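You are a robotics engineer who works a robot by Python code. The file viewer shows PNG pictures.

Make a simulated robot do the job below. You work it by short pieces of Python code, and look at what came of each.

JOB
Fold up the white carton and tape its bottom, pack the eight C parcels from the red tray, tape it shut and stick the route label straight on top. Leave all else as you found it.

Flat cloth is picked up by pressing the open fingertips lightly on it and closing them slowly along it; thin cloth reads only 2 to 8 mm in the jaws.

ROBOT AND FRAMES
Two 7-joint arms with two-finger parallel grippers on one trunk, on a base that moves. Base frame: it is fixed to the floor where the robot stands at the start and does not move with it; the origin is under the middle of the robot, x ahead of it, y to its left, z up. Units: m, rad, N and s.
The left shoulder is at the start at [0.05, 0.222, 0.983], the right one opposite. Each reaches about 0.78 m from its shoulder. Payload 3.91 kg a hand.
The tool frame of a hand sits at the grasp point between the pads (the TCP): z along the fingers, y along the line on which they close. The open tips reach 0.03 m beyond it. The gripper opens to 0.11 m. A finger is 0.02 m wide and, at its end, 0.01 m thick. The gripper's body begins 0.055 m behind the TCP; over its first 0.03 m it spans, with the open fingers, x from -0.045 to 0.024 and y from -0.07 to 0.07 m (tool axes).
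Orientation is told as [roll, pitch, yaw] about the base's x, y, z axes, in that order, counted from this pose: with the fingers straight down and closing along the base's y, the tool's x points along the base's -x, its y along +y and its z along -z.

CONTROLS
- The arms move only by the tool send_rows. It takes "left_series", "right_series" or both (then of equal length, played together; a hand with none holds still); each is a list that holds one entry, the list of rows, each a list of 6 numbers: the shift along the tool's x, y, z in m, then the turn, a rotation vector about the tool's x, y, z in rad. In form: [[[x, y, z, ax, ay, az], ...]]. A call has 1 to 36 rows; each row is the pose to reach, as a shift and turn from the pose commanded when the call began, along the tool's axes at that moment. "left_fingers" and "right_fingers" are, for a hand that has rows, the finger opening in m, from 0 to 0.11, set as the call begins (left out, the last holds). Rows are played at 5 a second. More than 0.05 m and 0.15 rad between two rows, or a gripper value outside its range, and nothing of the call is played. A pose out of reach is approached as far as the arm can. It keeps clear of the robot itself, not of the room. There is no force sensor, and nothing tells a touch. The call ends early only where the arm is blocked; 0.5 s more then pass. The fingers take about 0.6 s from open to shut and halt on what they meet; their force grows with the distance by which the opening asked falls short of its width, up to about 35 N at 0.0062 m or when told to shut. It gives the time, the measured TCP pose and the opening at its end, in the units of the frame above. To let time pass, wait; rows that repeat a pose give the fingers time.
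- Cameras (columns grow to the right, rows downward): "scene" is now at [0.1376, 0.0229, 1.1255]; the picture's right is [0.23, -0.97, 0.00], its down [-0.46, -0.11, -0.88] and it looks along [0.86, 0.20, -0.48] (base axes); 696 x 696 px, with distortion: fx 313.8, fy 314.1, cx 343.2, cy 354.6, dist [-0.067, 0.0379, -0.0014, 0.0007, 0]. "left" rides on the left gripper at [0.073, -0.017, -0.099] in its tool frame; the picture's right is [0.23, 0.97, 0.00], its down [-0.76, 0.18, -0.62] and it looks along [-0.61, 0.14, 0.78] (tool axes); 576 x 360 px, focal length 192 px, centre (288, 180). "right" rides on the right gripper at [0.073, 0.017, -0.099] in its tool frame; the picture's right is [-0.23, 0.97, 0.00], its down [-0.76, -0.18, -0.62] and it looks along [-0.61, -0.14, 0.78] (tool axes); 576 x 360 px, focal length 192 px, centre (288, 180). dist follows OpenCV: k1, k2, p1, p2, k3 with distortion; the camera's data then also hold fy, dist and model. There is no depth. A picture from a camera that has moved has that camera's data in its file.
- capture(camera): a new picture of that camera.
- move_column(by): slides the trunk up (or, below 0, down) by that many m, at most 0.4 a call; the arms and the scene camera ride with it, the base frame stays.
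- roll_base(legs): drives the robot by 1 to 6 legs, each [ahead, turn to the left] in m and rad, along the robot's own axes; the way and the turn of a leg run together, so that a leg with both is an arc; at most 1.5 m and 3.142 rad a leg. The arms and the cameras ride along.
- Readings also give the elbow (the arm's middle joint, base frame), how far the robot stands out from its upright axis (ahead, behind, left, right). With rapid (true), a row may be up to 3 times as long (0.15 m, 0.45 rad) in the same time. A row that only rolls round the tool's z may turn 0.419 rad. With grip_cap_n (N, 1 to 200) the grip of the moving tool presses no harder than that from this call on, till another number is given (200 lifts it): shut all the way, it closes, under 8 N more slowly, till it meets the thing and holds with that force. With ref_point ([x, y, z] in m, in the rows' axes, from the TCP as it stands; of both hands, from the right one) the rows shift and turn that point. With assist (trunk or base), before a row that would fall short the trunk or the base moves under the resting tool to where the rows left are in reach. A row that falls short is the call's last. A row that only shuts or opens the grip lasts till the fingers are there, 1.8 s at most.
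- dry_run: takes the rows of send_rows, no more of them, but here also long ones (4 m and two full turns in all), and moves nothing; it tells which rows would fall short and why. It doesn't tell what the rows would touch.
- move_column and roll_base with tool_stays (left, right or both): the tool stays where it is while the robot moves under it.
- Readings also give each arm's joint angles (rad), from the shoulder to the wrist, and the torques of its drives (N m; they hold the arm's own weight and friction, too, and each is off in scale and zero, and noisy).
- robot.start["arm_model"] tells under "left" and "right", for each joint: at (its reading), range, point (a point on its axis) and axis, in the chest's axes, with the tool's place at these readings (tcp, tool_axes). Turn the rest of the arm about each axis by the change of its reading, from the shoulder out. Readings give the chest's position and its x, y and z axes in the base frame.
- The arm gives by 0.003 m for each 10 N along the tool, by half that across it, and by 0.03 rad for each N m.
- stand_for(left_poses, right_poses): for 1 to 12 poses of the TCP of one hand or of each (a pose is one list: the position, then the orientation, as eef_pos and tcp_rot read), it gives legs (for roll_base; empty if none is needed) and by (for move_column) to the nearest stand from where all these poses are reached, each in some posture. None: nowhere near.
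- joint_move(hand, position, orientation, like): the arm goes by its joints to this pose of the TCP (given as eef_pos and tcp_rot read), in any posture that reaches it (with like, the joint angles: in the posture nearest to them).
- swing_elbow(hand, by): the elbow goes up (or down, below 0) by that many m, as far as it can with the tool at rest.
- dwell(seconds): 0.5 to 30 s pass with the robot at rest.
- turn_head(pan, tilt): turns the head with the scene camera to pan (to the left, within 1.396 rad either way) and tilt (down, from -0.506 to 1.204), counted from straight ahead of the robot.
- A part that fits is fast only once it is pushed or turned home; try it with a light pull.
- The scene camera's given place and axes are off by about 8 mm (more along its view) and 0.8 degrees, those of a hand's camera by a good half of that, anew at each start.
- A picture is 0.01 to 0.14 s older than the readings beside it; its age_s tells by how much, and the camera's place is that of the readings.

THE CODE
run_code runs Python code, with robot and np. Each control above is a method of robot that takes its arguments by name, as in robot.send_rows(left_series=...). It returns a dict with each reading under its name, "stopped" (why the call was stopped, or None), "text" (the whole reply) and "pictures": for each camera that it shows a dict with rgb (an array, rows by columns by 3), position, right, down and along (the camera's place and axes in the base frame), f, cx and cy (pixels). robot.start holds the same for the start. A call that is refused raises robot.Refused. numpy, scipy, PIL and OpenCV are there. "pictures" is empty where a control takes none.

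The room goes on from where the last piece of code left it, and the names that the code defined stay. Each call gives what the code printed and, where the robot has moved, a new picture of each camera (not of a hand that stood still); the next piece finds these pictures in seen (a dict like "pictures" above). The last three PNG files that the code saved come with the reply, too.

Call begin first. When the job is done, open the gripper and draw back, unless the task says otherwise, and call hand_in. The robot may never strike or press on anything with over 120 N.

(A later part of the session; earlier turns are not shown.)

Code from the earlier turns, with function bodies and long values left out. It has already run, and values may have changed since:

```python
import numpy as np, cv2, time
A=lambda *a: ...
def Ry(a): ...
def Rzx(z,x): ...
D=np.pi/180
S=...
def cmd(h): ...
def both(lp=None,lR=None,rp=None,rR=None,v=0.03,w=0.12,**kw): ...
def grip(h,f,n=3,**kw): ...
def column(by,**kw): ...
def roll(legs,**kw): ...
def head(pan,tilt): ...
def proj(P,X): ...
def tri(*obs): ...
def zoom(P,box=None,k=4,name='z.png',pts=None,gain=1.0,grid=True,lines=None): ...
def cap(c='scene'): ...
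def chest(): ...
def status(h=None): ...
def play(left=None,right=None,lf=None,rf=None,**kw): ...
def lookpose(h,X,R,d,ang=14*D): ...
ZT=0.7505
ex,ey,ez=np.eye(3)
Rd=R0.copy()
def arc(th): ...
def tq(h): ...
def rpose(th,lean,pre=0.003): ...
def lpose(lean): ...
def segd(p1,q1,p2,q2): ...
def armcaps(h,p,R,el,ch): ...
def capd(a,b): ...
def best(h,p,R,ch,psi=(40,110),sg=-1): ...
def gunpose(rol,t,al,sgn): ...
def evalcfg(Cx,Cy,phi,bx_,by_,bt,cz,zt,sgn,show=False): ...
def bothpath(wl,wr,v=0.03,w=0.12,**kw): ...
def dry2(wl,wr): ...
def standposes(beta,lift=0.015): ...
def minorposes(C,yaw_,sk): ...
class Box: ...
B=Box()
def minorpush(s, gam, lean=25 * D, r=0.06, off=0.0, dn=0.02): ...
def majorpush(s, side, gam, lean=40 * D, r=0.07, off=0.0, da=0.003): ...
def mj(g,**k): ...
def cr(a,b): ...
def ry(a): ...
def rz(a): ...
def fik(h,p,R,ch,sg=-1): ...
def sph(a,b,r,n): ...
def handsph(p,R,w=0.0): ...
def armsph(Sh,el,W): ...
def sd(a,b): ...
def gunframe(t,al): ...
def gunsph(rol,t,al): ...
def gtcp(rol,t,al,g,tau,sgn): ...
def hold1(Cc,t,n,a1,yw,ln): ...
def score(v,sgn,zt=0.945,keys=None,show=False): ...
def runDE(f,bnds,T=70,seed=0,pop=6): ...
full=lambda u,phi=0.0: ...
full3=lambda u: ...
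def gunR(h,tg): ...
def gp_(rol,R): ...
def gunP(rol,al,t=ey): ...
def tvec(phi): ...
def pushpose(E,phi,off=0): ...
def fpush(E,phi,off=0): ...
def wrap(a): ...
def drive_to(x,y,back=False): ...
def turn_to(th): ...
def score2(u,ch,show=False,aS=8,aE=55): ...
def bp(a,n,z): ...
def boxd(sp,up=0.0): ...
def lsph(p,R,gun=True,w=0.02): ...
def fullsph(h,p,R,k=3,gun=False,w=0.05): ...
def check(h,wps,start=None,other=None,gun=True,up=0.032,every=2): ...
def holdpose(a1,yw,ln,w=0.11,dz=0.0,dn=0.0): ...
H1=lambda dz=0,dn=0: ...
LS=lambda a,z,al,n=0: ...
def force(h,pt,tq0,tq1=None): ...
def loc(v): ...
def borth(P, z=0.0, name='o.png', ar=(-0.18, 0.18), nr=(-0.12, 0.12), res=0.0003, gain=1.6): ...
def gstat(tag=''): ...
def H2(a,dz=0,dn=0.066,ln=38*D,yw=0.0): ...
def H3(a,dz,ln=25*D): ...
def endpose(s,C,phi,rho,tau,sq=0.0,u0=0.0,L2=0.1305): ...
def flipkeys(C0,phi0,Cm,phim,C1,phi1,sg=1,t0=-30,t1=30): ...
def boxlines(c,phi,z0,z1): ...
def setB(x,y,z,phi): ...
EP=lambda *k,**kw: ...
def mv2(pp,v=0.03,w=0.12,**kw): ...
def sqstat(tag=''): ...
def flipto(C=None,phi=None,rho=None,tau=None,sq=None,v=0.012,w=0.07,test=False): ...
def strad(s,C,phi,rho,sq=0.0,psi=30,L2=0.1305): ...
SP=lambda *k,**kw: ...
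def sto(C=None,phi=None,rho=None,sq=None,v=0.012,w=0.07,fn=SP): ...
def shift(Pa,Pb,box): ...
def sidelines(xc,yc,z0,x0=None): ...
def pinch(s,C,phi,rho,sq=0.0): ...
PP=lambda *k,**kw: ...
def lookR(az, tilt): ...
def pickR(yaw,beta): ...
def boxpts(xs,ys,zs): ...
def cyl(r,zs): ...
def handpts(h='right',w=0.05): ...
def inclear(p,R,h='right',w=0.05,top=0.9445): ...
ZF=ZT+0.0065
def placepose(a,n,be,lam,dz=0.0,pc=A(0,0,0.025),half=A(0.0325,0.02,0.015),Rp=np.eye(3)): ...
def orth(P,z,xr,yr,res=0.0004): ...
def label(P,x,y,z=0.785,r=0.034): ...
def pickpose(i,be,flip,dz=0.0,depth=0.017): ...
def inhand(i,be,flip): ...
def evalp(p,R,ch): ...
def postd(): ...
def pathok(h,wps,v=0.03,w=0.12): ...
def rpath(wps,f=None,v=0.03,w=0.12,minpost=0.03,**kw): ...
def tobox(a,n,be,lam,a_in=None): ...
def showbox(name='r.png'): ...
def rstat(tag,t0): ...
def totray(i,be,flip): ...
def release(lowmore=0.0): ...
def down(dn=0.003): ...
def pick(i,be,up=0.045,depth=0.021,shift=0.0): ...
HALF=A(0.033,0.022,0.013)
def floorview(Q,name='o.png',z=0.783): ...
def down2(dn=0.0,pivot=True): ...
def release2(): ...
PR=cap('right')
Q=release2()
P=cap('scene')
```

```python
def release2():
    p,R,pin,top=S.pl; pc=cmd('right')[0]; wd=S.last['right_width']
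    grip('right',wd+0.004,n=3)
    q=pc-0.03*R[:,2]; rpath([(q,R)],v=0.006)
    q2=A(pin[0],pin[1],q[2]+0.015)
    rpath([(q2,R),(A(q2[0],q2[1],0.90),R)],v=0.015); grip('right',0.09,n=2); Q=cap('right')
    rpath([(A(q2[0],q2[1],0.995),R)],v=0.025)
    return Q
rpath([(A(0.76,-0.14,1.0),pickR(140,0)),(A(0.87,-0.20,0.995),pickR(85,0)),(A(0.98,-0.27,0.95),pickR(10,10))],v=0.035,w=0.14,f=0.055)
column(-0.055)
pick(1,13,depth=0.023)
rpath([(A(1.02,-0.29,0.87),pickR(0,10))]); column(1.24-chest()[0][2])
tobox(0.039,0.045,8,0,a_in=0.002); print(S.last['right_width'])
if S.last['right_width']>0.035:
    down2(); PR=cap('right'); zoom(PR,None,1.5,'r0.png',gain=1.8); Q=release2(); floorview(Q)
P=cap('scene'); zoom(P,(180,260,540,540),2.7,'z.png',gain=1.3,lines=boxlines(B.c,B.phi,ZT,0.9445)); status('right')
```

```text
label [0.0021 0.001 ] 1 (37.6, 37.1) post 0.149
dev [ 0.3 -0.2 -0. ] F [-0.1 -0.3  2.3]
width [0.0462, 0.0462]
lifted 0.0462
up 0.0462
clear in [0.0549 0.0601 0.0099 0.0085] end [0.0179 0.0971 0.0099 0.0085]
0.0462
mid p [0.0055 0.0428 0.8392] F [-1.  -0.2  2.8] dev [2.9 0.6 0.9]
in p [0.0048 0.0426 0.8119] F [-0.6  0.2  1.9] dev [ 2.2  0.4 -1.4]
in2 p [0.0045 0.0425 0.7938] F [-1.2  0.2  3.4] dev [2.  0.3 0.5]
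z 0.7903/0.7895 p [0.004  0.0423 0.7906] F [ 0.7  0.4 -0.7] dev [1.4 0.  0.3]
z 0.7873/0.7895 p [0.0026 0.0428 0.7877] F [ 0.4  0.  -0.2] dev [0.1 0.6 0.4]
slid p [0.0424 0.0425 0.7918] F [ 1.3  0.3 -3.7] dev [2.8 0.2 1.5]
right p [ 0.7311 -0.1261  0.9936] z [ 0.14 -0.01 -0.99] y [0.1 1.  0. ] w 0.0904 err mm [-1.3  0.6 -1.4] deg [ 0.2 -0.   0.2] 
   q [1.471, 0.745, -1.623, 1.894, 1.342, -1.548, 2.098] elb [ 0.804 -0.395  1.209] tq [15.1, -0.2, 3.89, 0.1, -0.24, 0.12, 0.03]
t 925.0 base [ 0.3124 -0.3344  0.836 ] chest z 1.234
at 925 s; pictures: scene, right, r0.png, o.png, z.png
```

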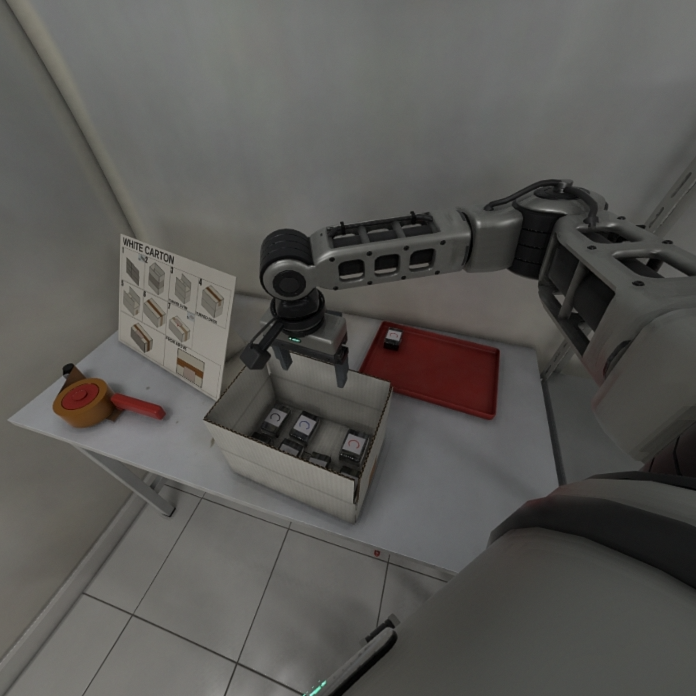

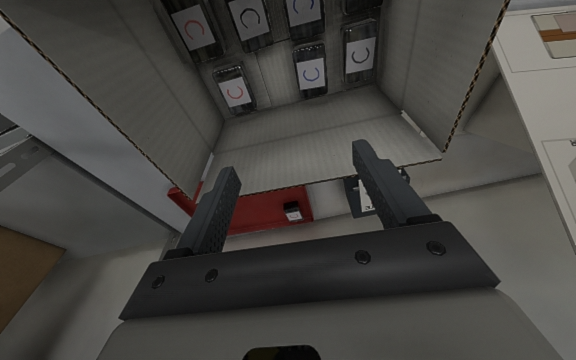

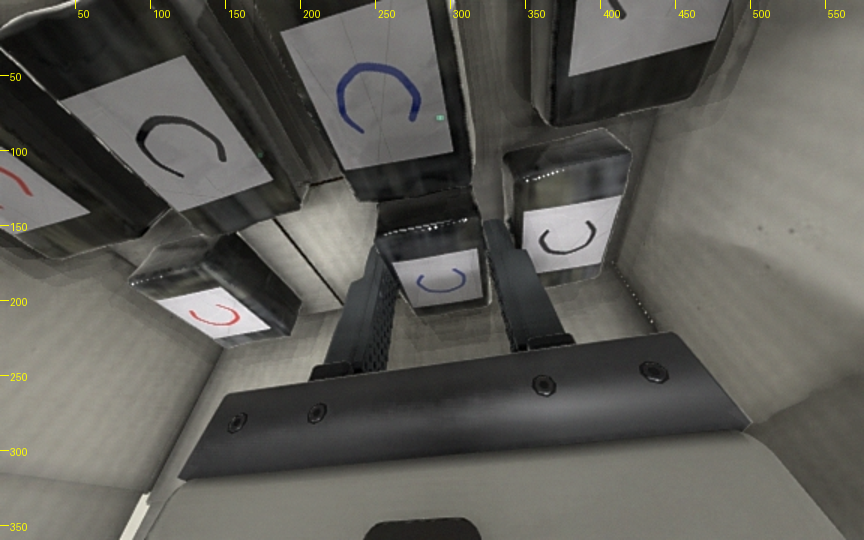

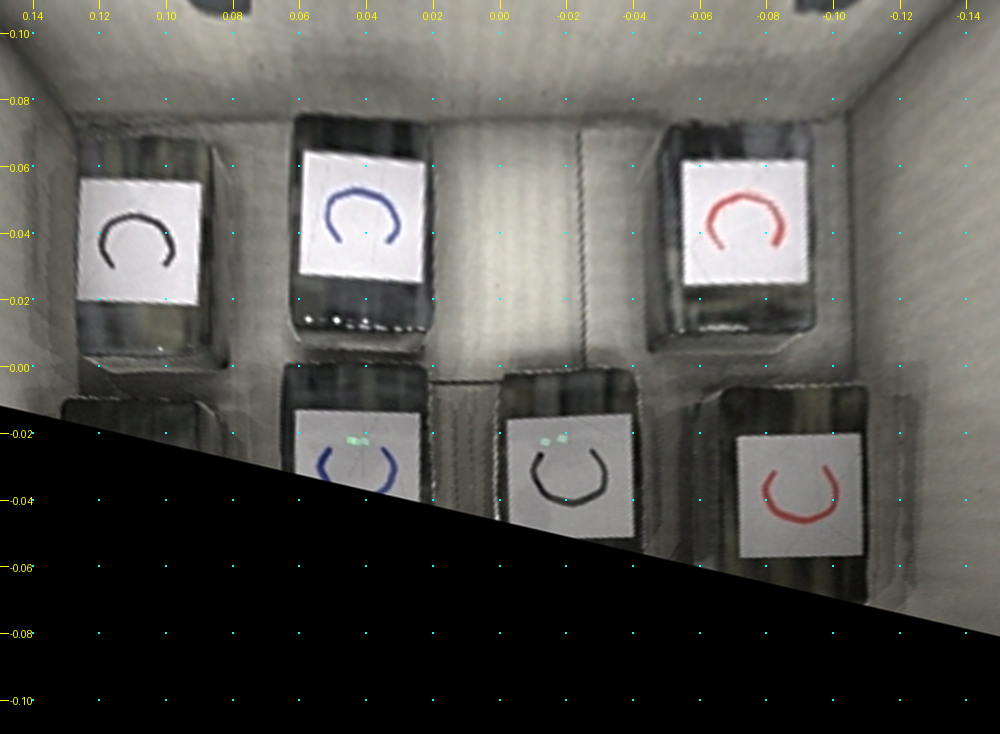

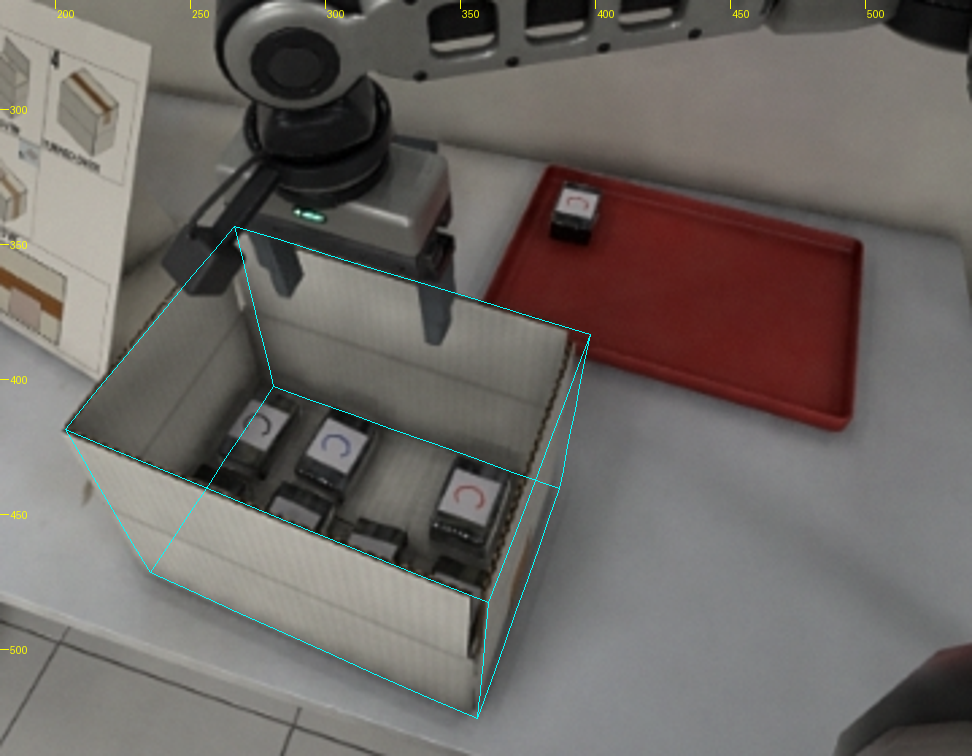

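```python
p,R,pin,top=S.pl; q=pin+(-0.024-0.002)*B.t
rpath([(A(q[0],q[1],0.95),R),(A(q[0],q[1],0.83),R)],f=0.02,v=0.02); rpath([(A(q[0],q[1],0.793),R)],v=0.008)
for w_ in(0.035,0.045,0.052,0.059): grip('right',w_,n=2)
grip('right',0.04,n=2); rpath([(A(q[0],q[1],0.90),R)],v=0.015); grip('right',0.09,n=2); Q=cap('right'); floorview(Q)
rpath([(A(q[0],q[1],0.995),R)],v=0.025)
rpath([(A(0.88,-0.21,0.995),pickR(0,12)),(A(1.0,-0.23,0.95),pickR(-3,20))],v=0.035,w=0.14,f=0.054)
column(1.165-chest()[0][2])
pick(0,20,depth=0.022)
rpath([(A(1.02,-0.25,0.88),pickR(0,15))]); column(1.24-chest()[0][2])
P=cap('scene'); zoom(P,(180,260,540,540),2.7,'z.png',gain=1.3,lines=boxlines(B.c,B.phi,ZT,0.9445)); status('right')
```

```text
label [0.0049 0.0013] -2 (37.8, 37.9) post 0.195
dev [-1.1 -0.2  1.3] F [-1.6 -0.4  3.3]
width [0.0437, 0.0437]
lifted 0.0437
up 0.0437
right p [ 1.0203 -0.2514  0.9464] z [ 0.26 -0.   -0.97] y [ 0.  1. -0.] w 0.0437 err mm [0. 0. 0.] deg [0. 0. 0.] 
   q [1.403, 1.014, -1.663, 1.18, 1.34, -1.192, 1.082] elb [ 0.804 -0.477  1.202] tq [17.19, 2.36, 3.79, -0.06, -0.34, 0.13, 0.09]
t 952.0 base [ 0.3124 -0.3344  0.836 ] chest z 1.2317
at 952 s; pictures: scene, right, o.png, z.png
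```

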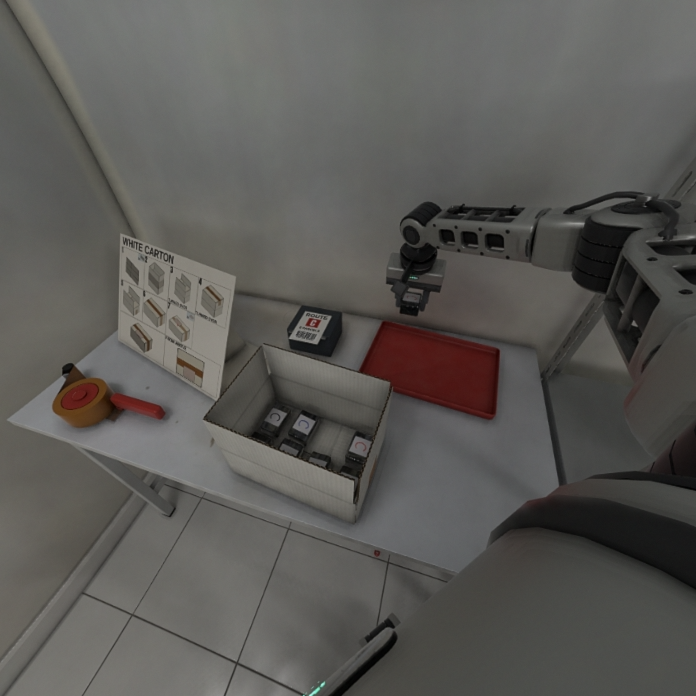

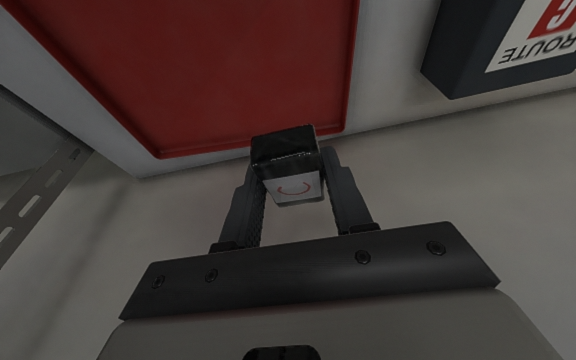

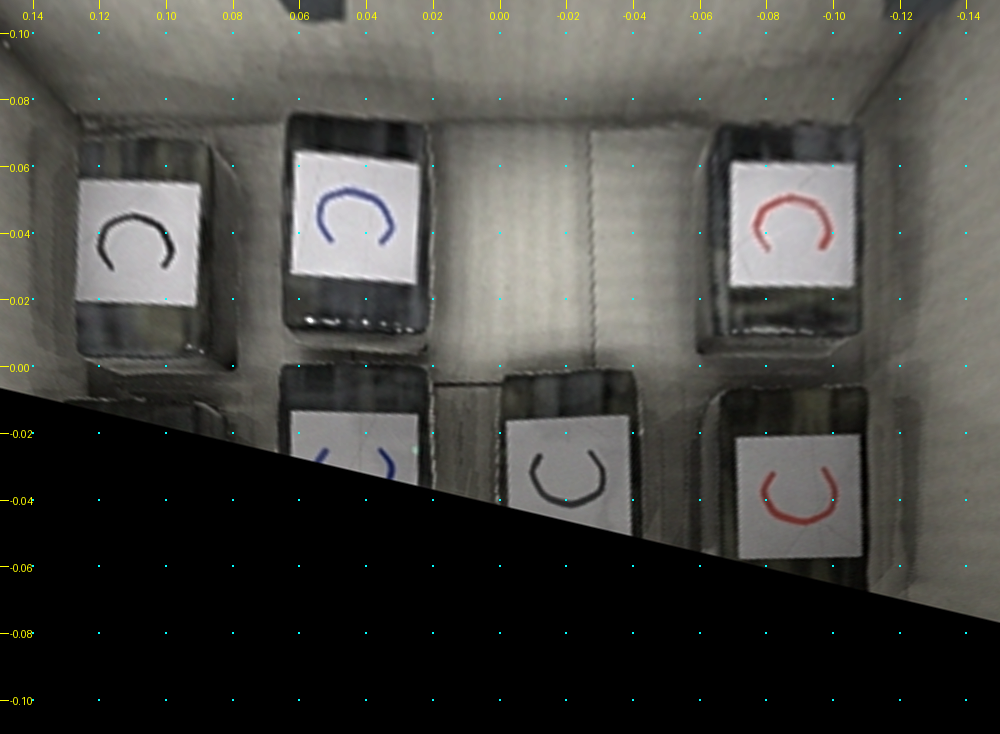

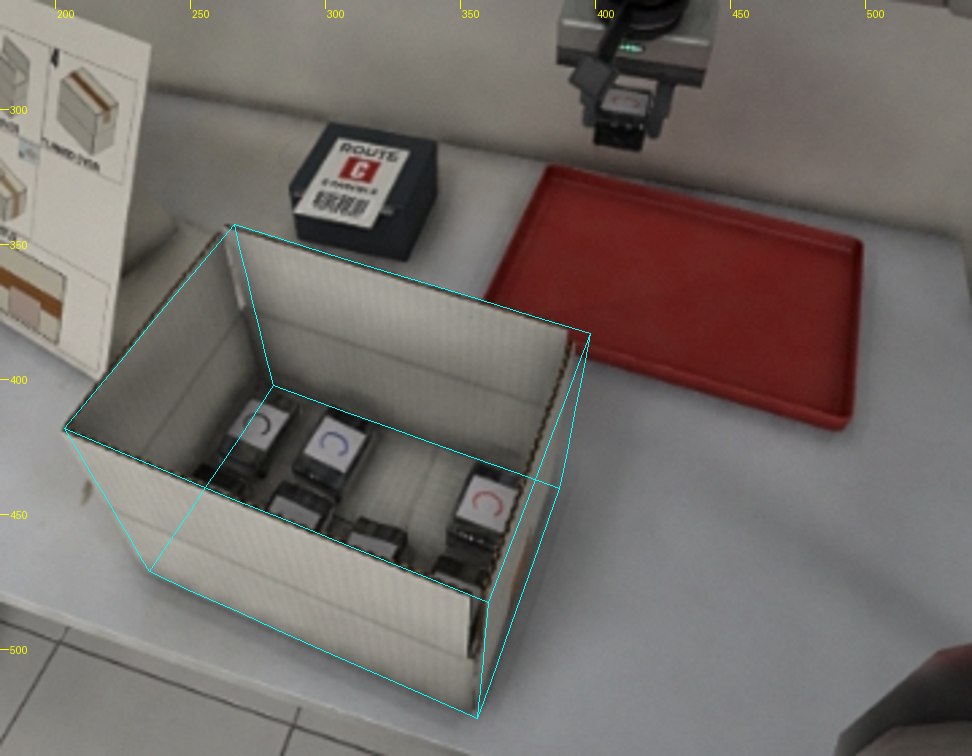

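```python
tobox(-0.024,0.046,9,0,a_in=-0.024); print(S.last['right_width'])
down2(); Q=release2()
R=Rzx(-ez,-B.n)@Ry(10*D); p=bp(0,0.02,0); p[2]=1.0
rpath([(p,R)],f=0.11); play(right=[cmd('right')]); Q=cap('right'); floorview(Q); zoom(Q,None,1.7,'r.png',lines=boxlines(B.c,B.phi,ZF,0.9445),gain=1.6)
P=cap('scene'); zoom(P,(180,260,540,540),2.7,'z.png',gain=1.3,lines=boxlines(B.c,B.phi,ZT,0.9445)); status('right')
```

```text
clear in [0.0806 0.0344 0.0089 0.0085] end [0.0806 0.0344 0.0089 0.0085]
0.0437
mid p [-0.0224  0.0434  0.8463] F [-0.5 -0.2  1.5] dev [ 0.7 -0.9  3. ]
in p [-0.0226  0.0431  0.8188] F [-0.4 -0.4  1.9] dev [ 0.5 -1.2  0.5]
in2 p [-0.0227  0.0449  0.7983] F [-0.8 -0.1  2.7] dev [0.4 0.6 0. ]
z 0.7953/0.7912 p [-0.0233  0.0427  0.7955] F [ 0.4 -0.4  0.7] dev [-0.2 -1.6  0.2]
z 0.7923/0.7912 p [-0.0244  0.042   0.7936] F [-0.4 -0.9  3.4] dev [-1.4 -2.2  1.3]
z 0.7893/0.7912 p [-0.0242  0.0433  0.7921] F [ 0.1 -0.9  2.9] dev [-1.2 -1.   2.8]
z 0.7882/0.7912 p [-0.0249  0.044   0.7891] F [-0.  -0.5  2.3] dev [-1.8 -0.3  0.9]
right p [ 0.7108 -0.128   1.001 ] z [-0.17  0.02 -0.99] y [0.1  0.99 0.  ] w 0.1099 err mm [ 0.7 -1.   1. ] deg [ 0.1 -0.2 -0. ] 
   q [1.419, 0.806, -1.525, 1.829, 1.611, -1.47, 1.951] elb [ 0.805 -0.412  1.204] tq [15.53, 0.28, 4.05, 0.39, 0.05, 0.13, 0.07]
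t 969.7 base [ 0.3124 -0.3344  0.836 ] chest z 1.2339
at 970 s; pictures: scene, right, o.png, r.png, z.png
```

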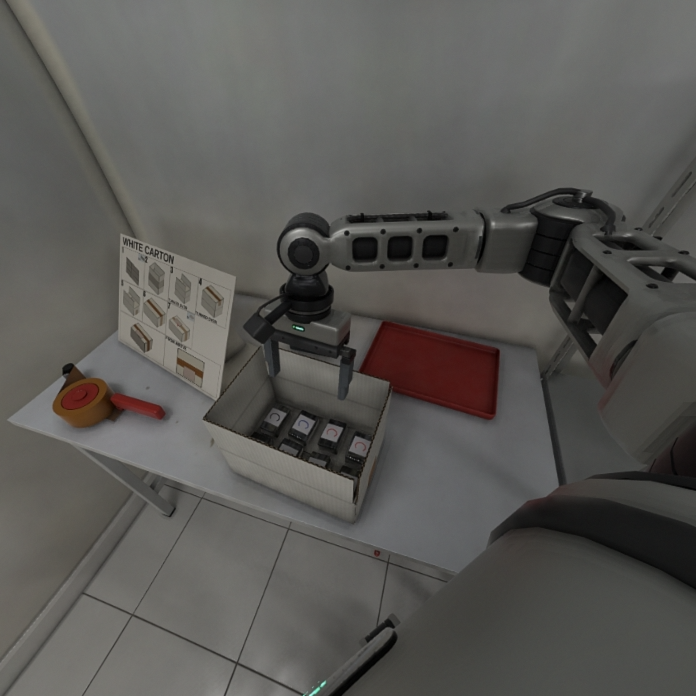

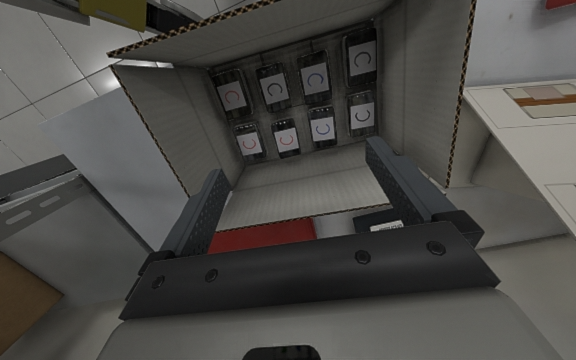

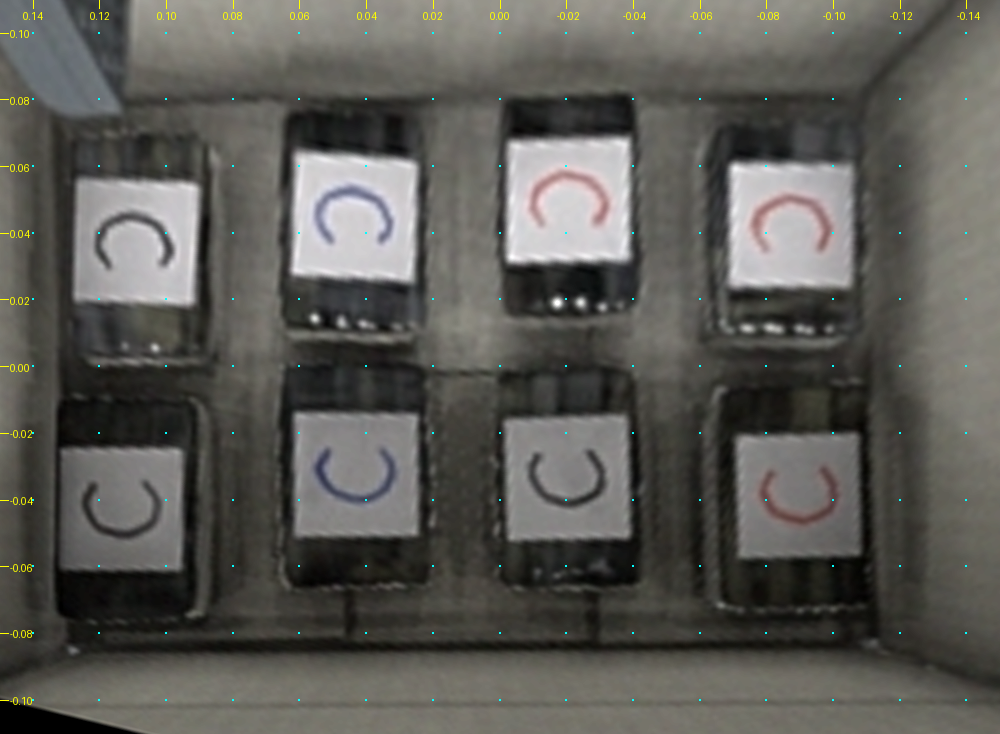

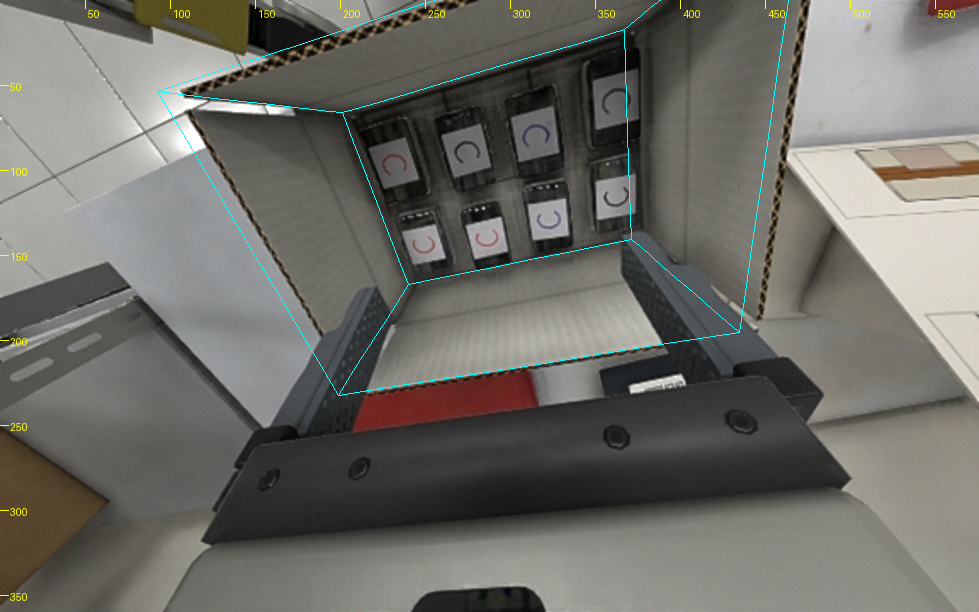

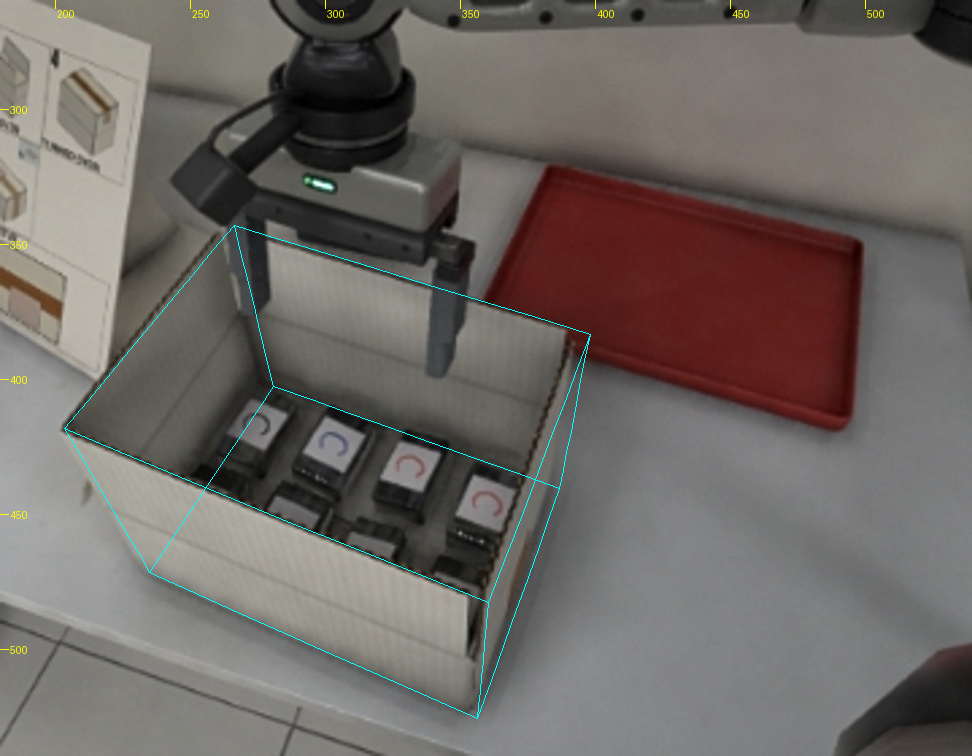

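```python
Qbox=Q
R=pickR(20,-8); p=lookpose('right',A(0.99,-0.01,0.81),R,0.25,ang=22*D); print(p)
rpath([(A(0.84,-0.10,1.02),pickR(20,5)),(A(0.93,-0.05,0.985),pickR(20,5))],f=0.11); play(right=[cmd('right')]); L1=cap('right')
rpath([(A(0.95,-0.10,0.94),pickR(60,5)),(A(0.96,-0.14,0.85),pickR(80,8))]); play(right=[cmd('right')]); L2=cap('right')
rpath([(A(0.95,-0.15,0.80),pickR(85,12))],v=0.015); play(right=[cmd('right')]); L3=cap('right')
zoom(L1,None,1.7,'l1.png',gain=1.5); zoom(L2,None,1.7,'l2.png',gain=1.5); zoom(L3,None,1.7,'l3.png',gain=1.5); status('right')
```

```text
[ 0.9868 -0.0064  0.9435]
right p [ 0.9486 -0.1501  0.8024] z [ 0.02  0.21 -0.98] y [-1.    0.09 -0.01] w 0.1099 err mm [-1.4 -0.1  2.4] deg [-0.1 -0.3  0.1] 
   q [1.059, 0.644, -1.48, 0.747, 1.574, -0.948, -0.6] elb [ 0.777 -0.388  1.115] tq [18.99, 3.97, 2.3, 0.35, 0.01, 0.24, 0.1]
t 976.6 base [ 0.3124 -0.3345  0.836 ] chest z 1.2362
at 977 s; pictures: scene, right, l1.png, l2.png, l3.png
```

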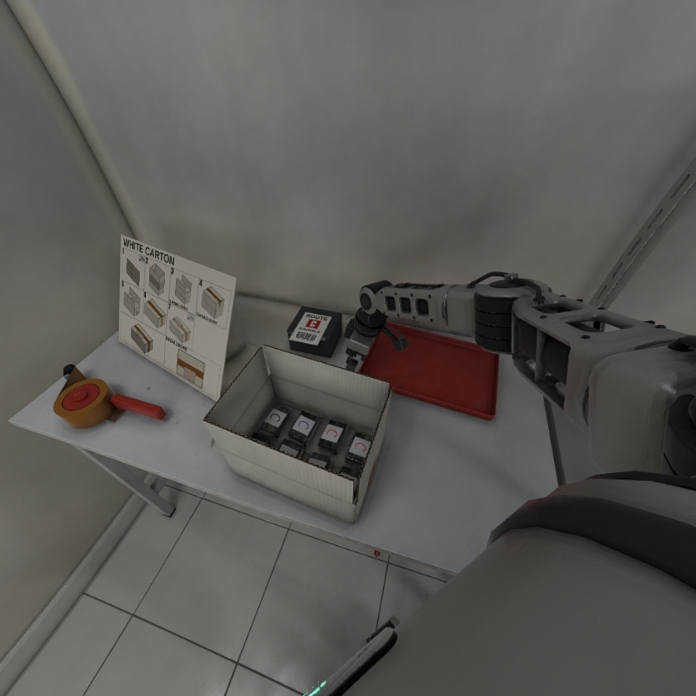

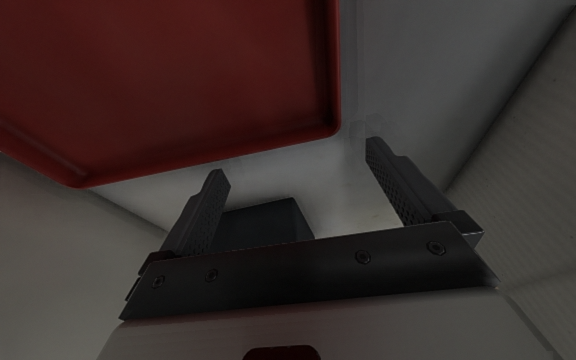

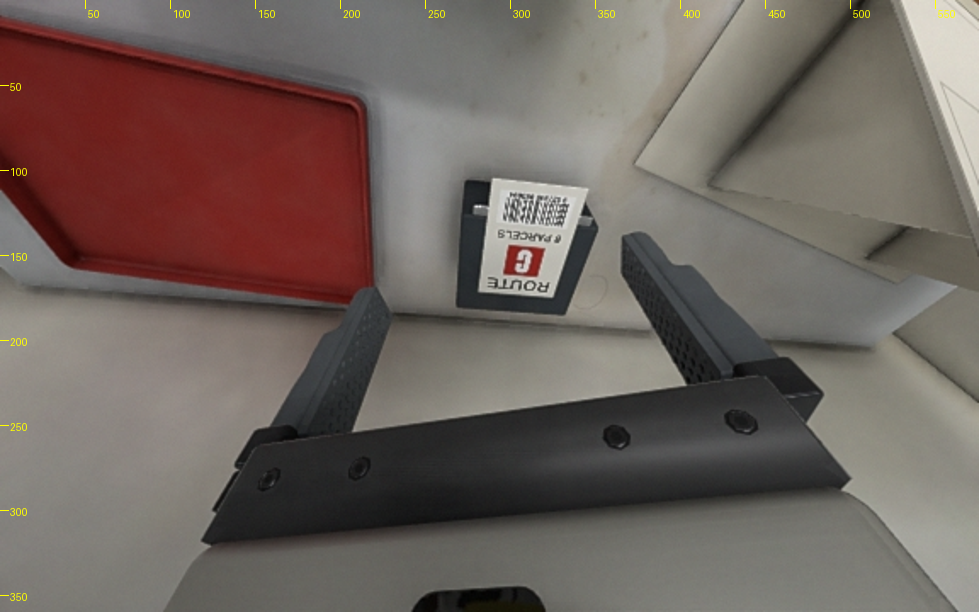

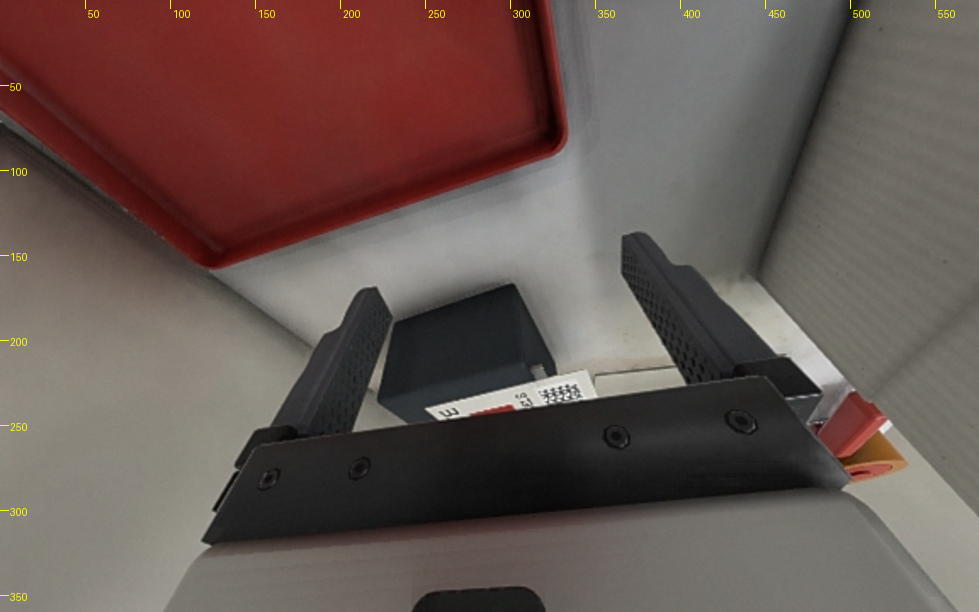

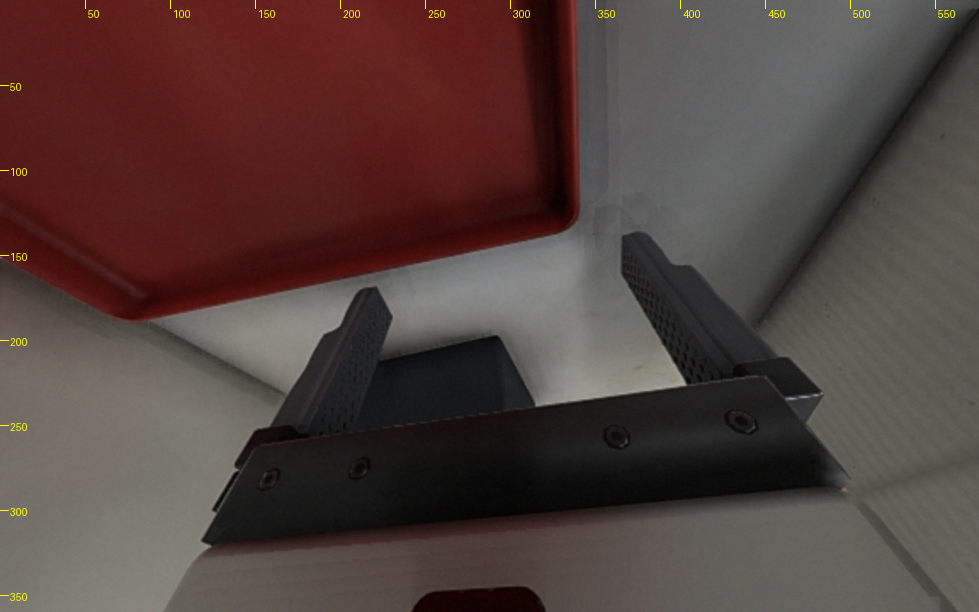

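```python
rpath([(A(0.96,-0.14,0.88),pickR(80,8)),(A(0.98,-0.07,0.90),pickR(70,10))]); play(right=[cmd('right')]); L4=cap('right')
rpath([(A(0.95,-0.03,0.89),pickR(15,8))]); play(right=[cmd('right')]); L5=cap('right'); P=cap('scene')
for nm,Q_ in(('l4.png',L4),('l5.png',L5)):
    u,v=proj(Q_,A(1.0,-0.01,0.81))[0]; zoom(Q_,(u-110,max(v-90,0),u+110,v+80),4.5,nm,gain=1.5)
zoom(P,(270,290,360,370),10,'z.png',gain=1.3)
```

```text
Traceback (most recent call last):
  File "code149", line 2, in <module>
    rpath([(A(0.95,-0.03,0.89),pickR(15,8))]); play(right=[cmd('right')]); L5=cap('right'); P=cap('scene')
    ~~~~~^^^^^^^^^^^^^^^^^^^^^^^^^^^^^^^^^^^^
  File "code130", line 14, in rpath
    if 'every' not in t: raise RuntimeError(t)
                         ^^^^^^^^^^^^^^^^^^^^^
RuntimeError: right hand would fall short: row 5, 6, 7, 8, 9 (row 5: the arm is stretched; short by 0.007 m and 0.105 rad; the last pose is in reach with the trunk moved by -0.05 m; with assist the robot looks for a place from which the rows are in reach)
at 979 s; pictures: scene, right
```

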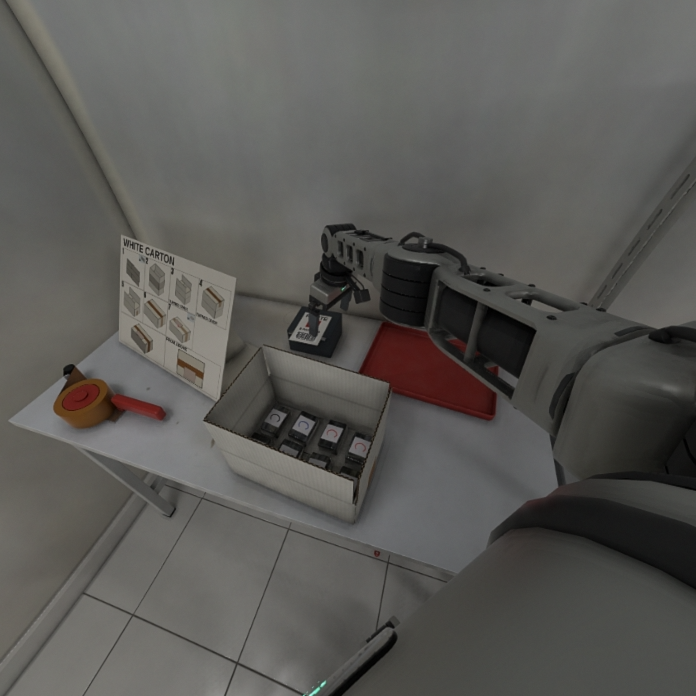

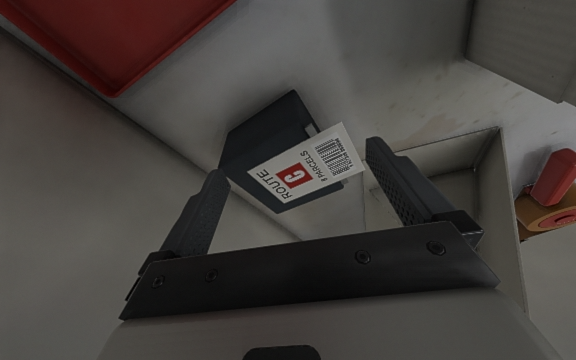

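```python
zoom(L4,(210,80,380,220),6,'l4.png',gain=1.8)
zoom(L1,(255,95,365,195),9,'l5.png',gain=1.6)
zoom(P,(275,295,355,365),12,'z.png',gain=1.3)
```

```text
at 979 s; pictures: l4.png, l5.png, z.png
```

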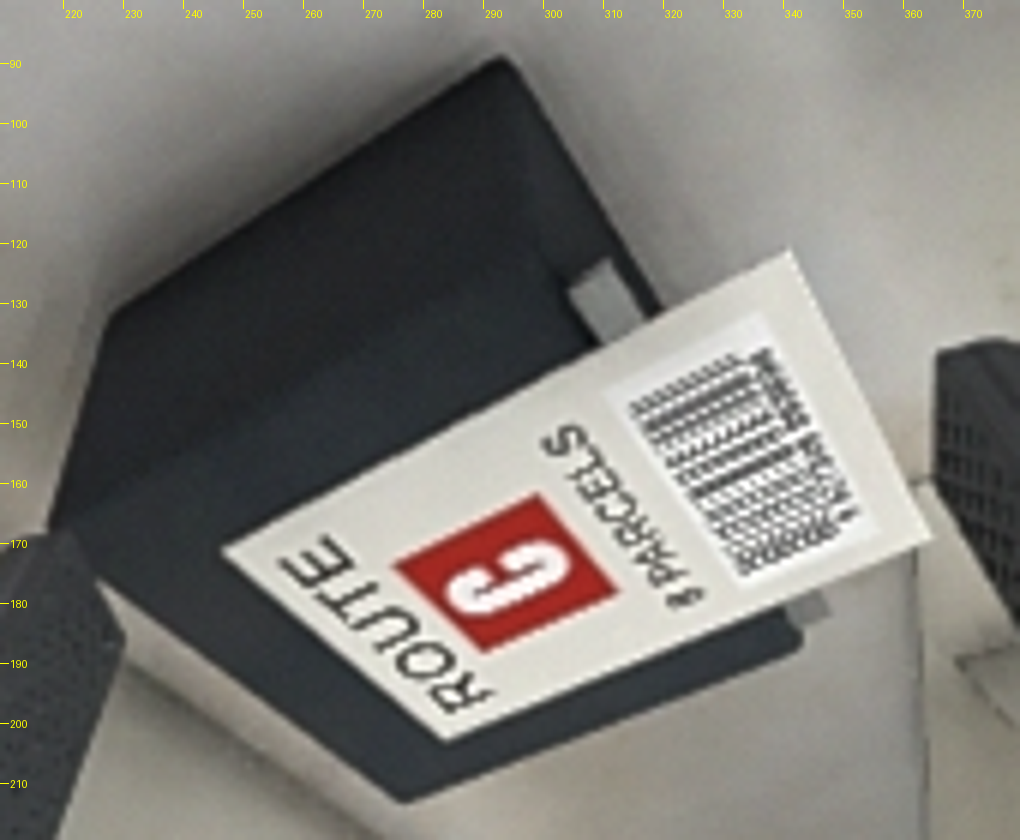

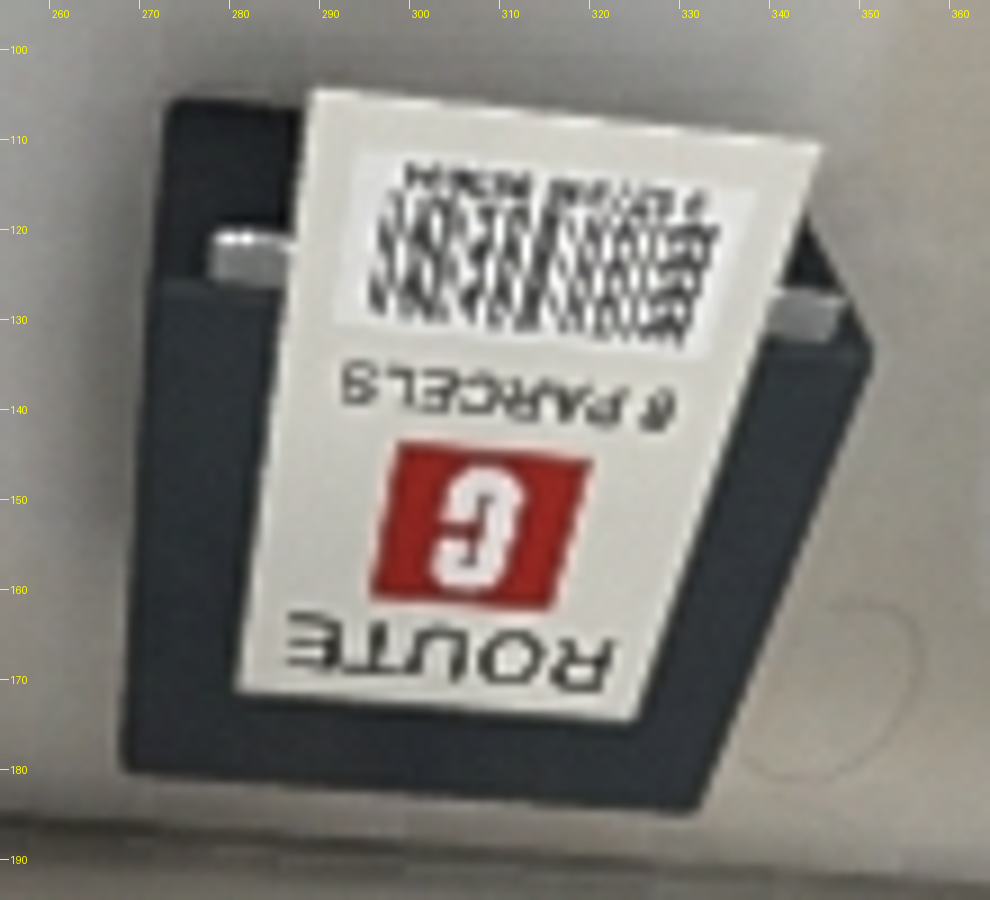

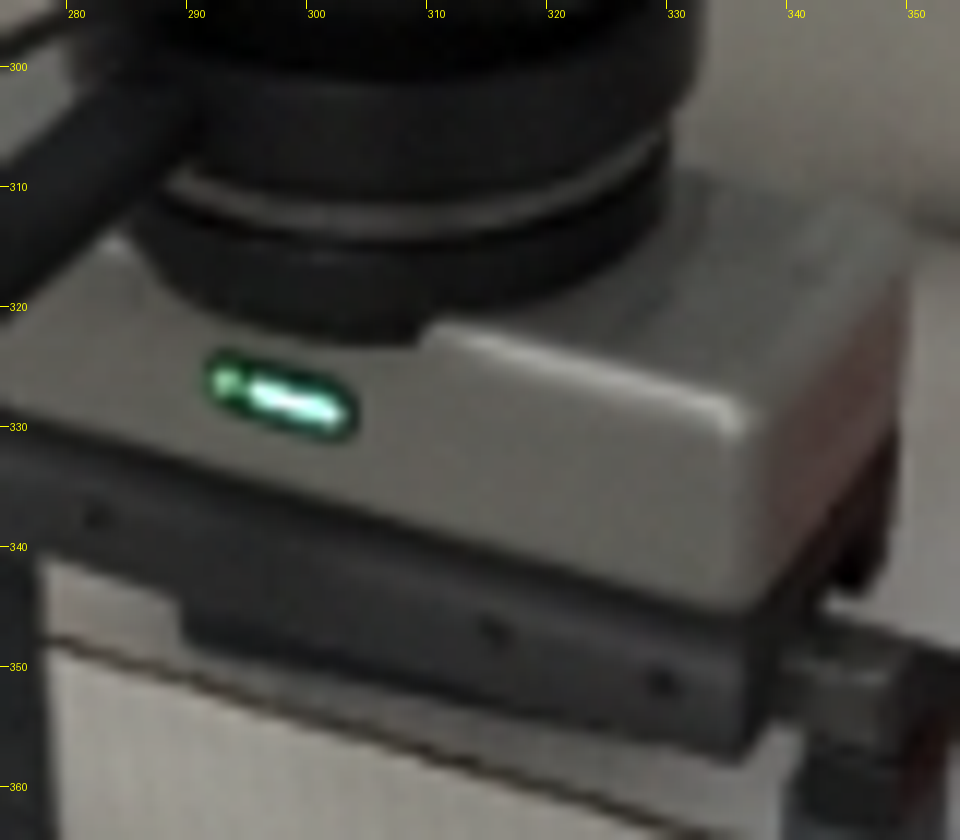

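```python
f4=lambda x,y:(210+x/6-0.5,80+y/6-0.5); f1=lambda x,y:(255+x/9-0.5,95+y/9-0.5)
LAB={}
for nm,a4,a1 in[('FR',(789,248),(311,89)),('FL',(935,539),(824,145)),('BR',(220,550),(236,692)),('BL',(447,743),(635,722)),('barR',(609,256),(211,229)),('barL',(832,614),(846,294)),('topBL',(404,805),(697,816)),('footFR',(502,54),(168,99))]:
    X,e=tri((L4,*f4(*a4)),(L1,*f1(*a1))); LAB[nm]=X; print(nm,np.round(X,4),e)
print(np.linalg.norm(LAB['FR']-LAB['FL']),np.linalg.norm(LAB['FR']-LAB['BR']))
zoom(S.Pstart,None,1.5,'z.png',gain=1.2)
```

```text
FR [ 0.9336 -0.0497  0.8277] [1.0, 1.0]
FL [0.9331 0.026  0.8278] [1.1, 1.1]
BR [ 1.0483 -0.0494  0.8269] [0.8, 0.8]
BL [1.0469 0.027  0.8281] [0.5, 0.5]
barR [ 0.9576 -0.062   0.8248] [1.1, 1.1]
barL [0.9574 0.0385 0.8253] [0.6, 0.6]
topBL [1.0736 0.0473 0.8247] [0.5, 0.5]
footFR [ 0.9672 -0.071   0.7551] [0.7, 0.7]
0.07569467139960584 0.11467624182260394
at 979 s; pictures: z.png
```

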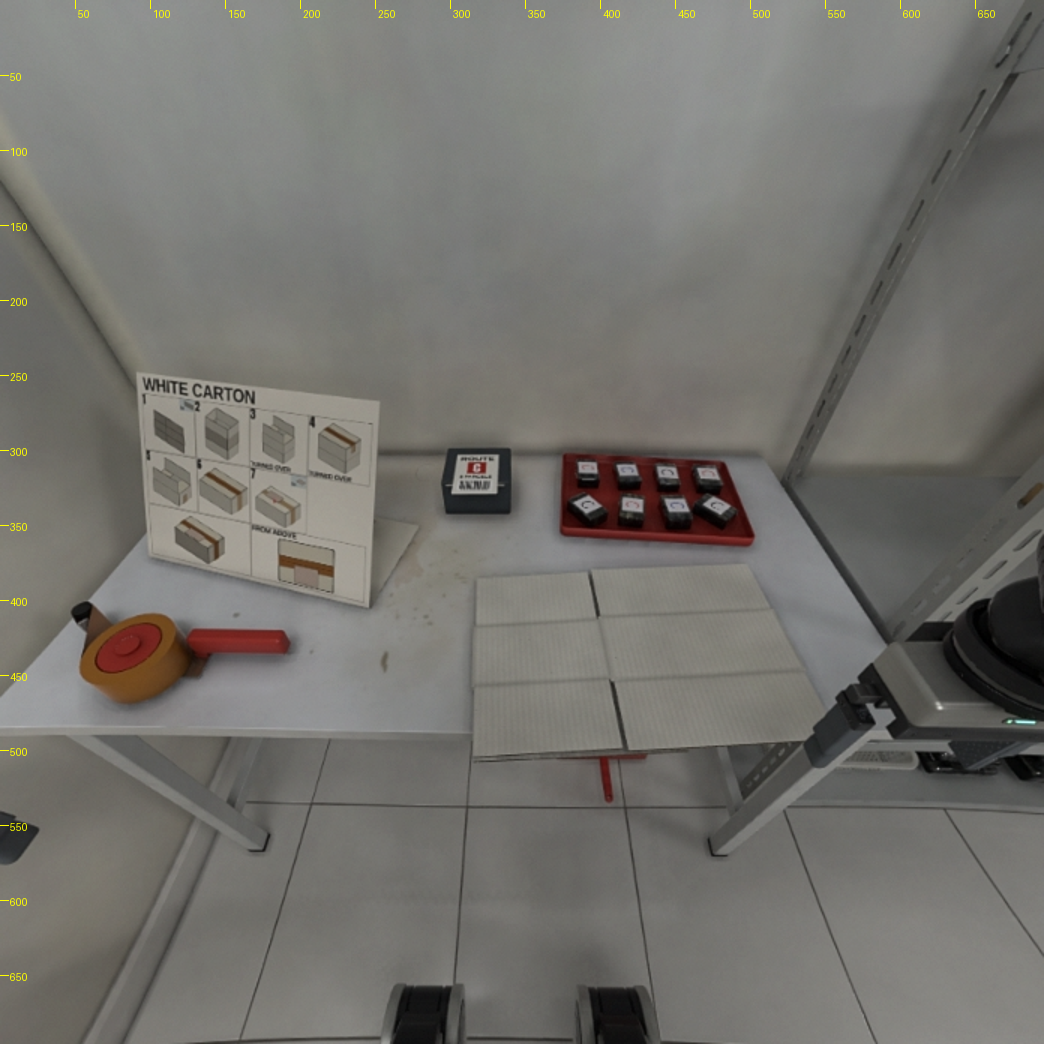

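```python
rpath([(A(0.95,-0.09,0.98),pickR(60,10)),(A(0.78,-0.09,1.08),pickR(50,15))],f=0.0,grip_cap_n=200)
status()
roll([[-0.075,0]]); drive_to(0.20,-0.115); turn_to(0.0); head(0.0,0.8)
both(A(0.62,0.10,1.05),Rd,A(0.66,-0.30,1.05),Rd,lf=0.0,rf=0.0)
P=cap('scene'); PL=cap('left'); PR=cap('right'); status()
setB(0.690,-0.119,0.8555,0.085)
zoom(P,(260,280,560,560),3.3,'z.png',gain=1.3,lines=boxlines(B.c,B.phi,ZT,0.9445))
zoom(PL,None,1.7,'l.png',lines=boxlines(B.c,B.phi,ZT,0.9445),gain=1.5); zoom(PR,None,1.7,'r.png',lines=boxlines(B.c,B.phi,ZT,0.9445),gain=1.5)
```

```text
left p [0.368  0.0898 1.1195] z [ 0.18  0.18 -0.97] y [-0.74  0.67 -0.01] w 0.0298 err mm [-1.  -1.3  1.7] deg [0.1 0.  0. ] 
   q [1.604, 1.208, -1.328, 2.361, 1.541, -1.637, 1.141] elb [0.058 0.129 1.248] tq [7.75, -0.45, 5.69, -0.75, 0.05, 0.09, 0.06]
right p [ 0.7753 -0.0923  1.0811] z [ 0.17  0.2  -0.96] y [-0.77  0.64 -0.01] w 0.0 err mm [-4.7 -2.3  1.1] deg [-0.  -0.4  0.2] 
   q [1.566, 0.803, -1.473, 1.827, 1.368, -1.52, 0.983] elb [ 0.806 -0.411  1.239] tq [15.82, 0.4, 4.3, -0.23, -0.16, 0.27, -0.01]
t 981.8 base [ 0.3124 -0.3345  0.836 ] chest z 1.2365
at [ 0.1966 -0.1164  1.813 ]
at [ 0.1979 -0.1116  0.005 ]
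left p [0.6208 0.0983 1.0511] z [ 0. -0. -1.] y [ 0.  1. -0.] w 0.0001 err mm [ 0.8 -1.7  1.1] deg [-0.1 -0.1 -0.1] 
   q [1.475, 0.899, -1.435, 1.899, 1.534, -1.648, 0.99] elb [0.449 0.325 1.221] tq [10.27, -0.95, 6.62, 0.17, 0.14, -0.08, 0.08]
right p [ 0.6588 -0.2982  1.05  ] z [-0.  0. -1.] y [-0.  1.  0.] w 0.0 err mm [-1.2  1.8  0. ] deg [0.1 0.  0.3] 
   q [1.513, 0.749, -1.48, 1.716, 1.538, -1.627, 0.962] elb [ 0.48  -0.527  1.225] tq [17.04, -0.28, 4.11, -0.13, 0.0, 0.04, 0.02]
t 996.6 base [ 0.1979 -0.1116  0.005 ] chest z 1.2364
at 997 s; pictures: scene, right, left, z.png, l.png, r.png
```

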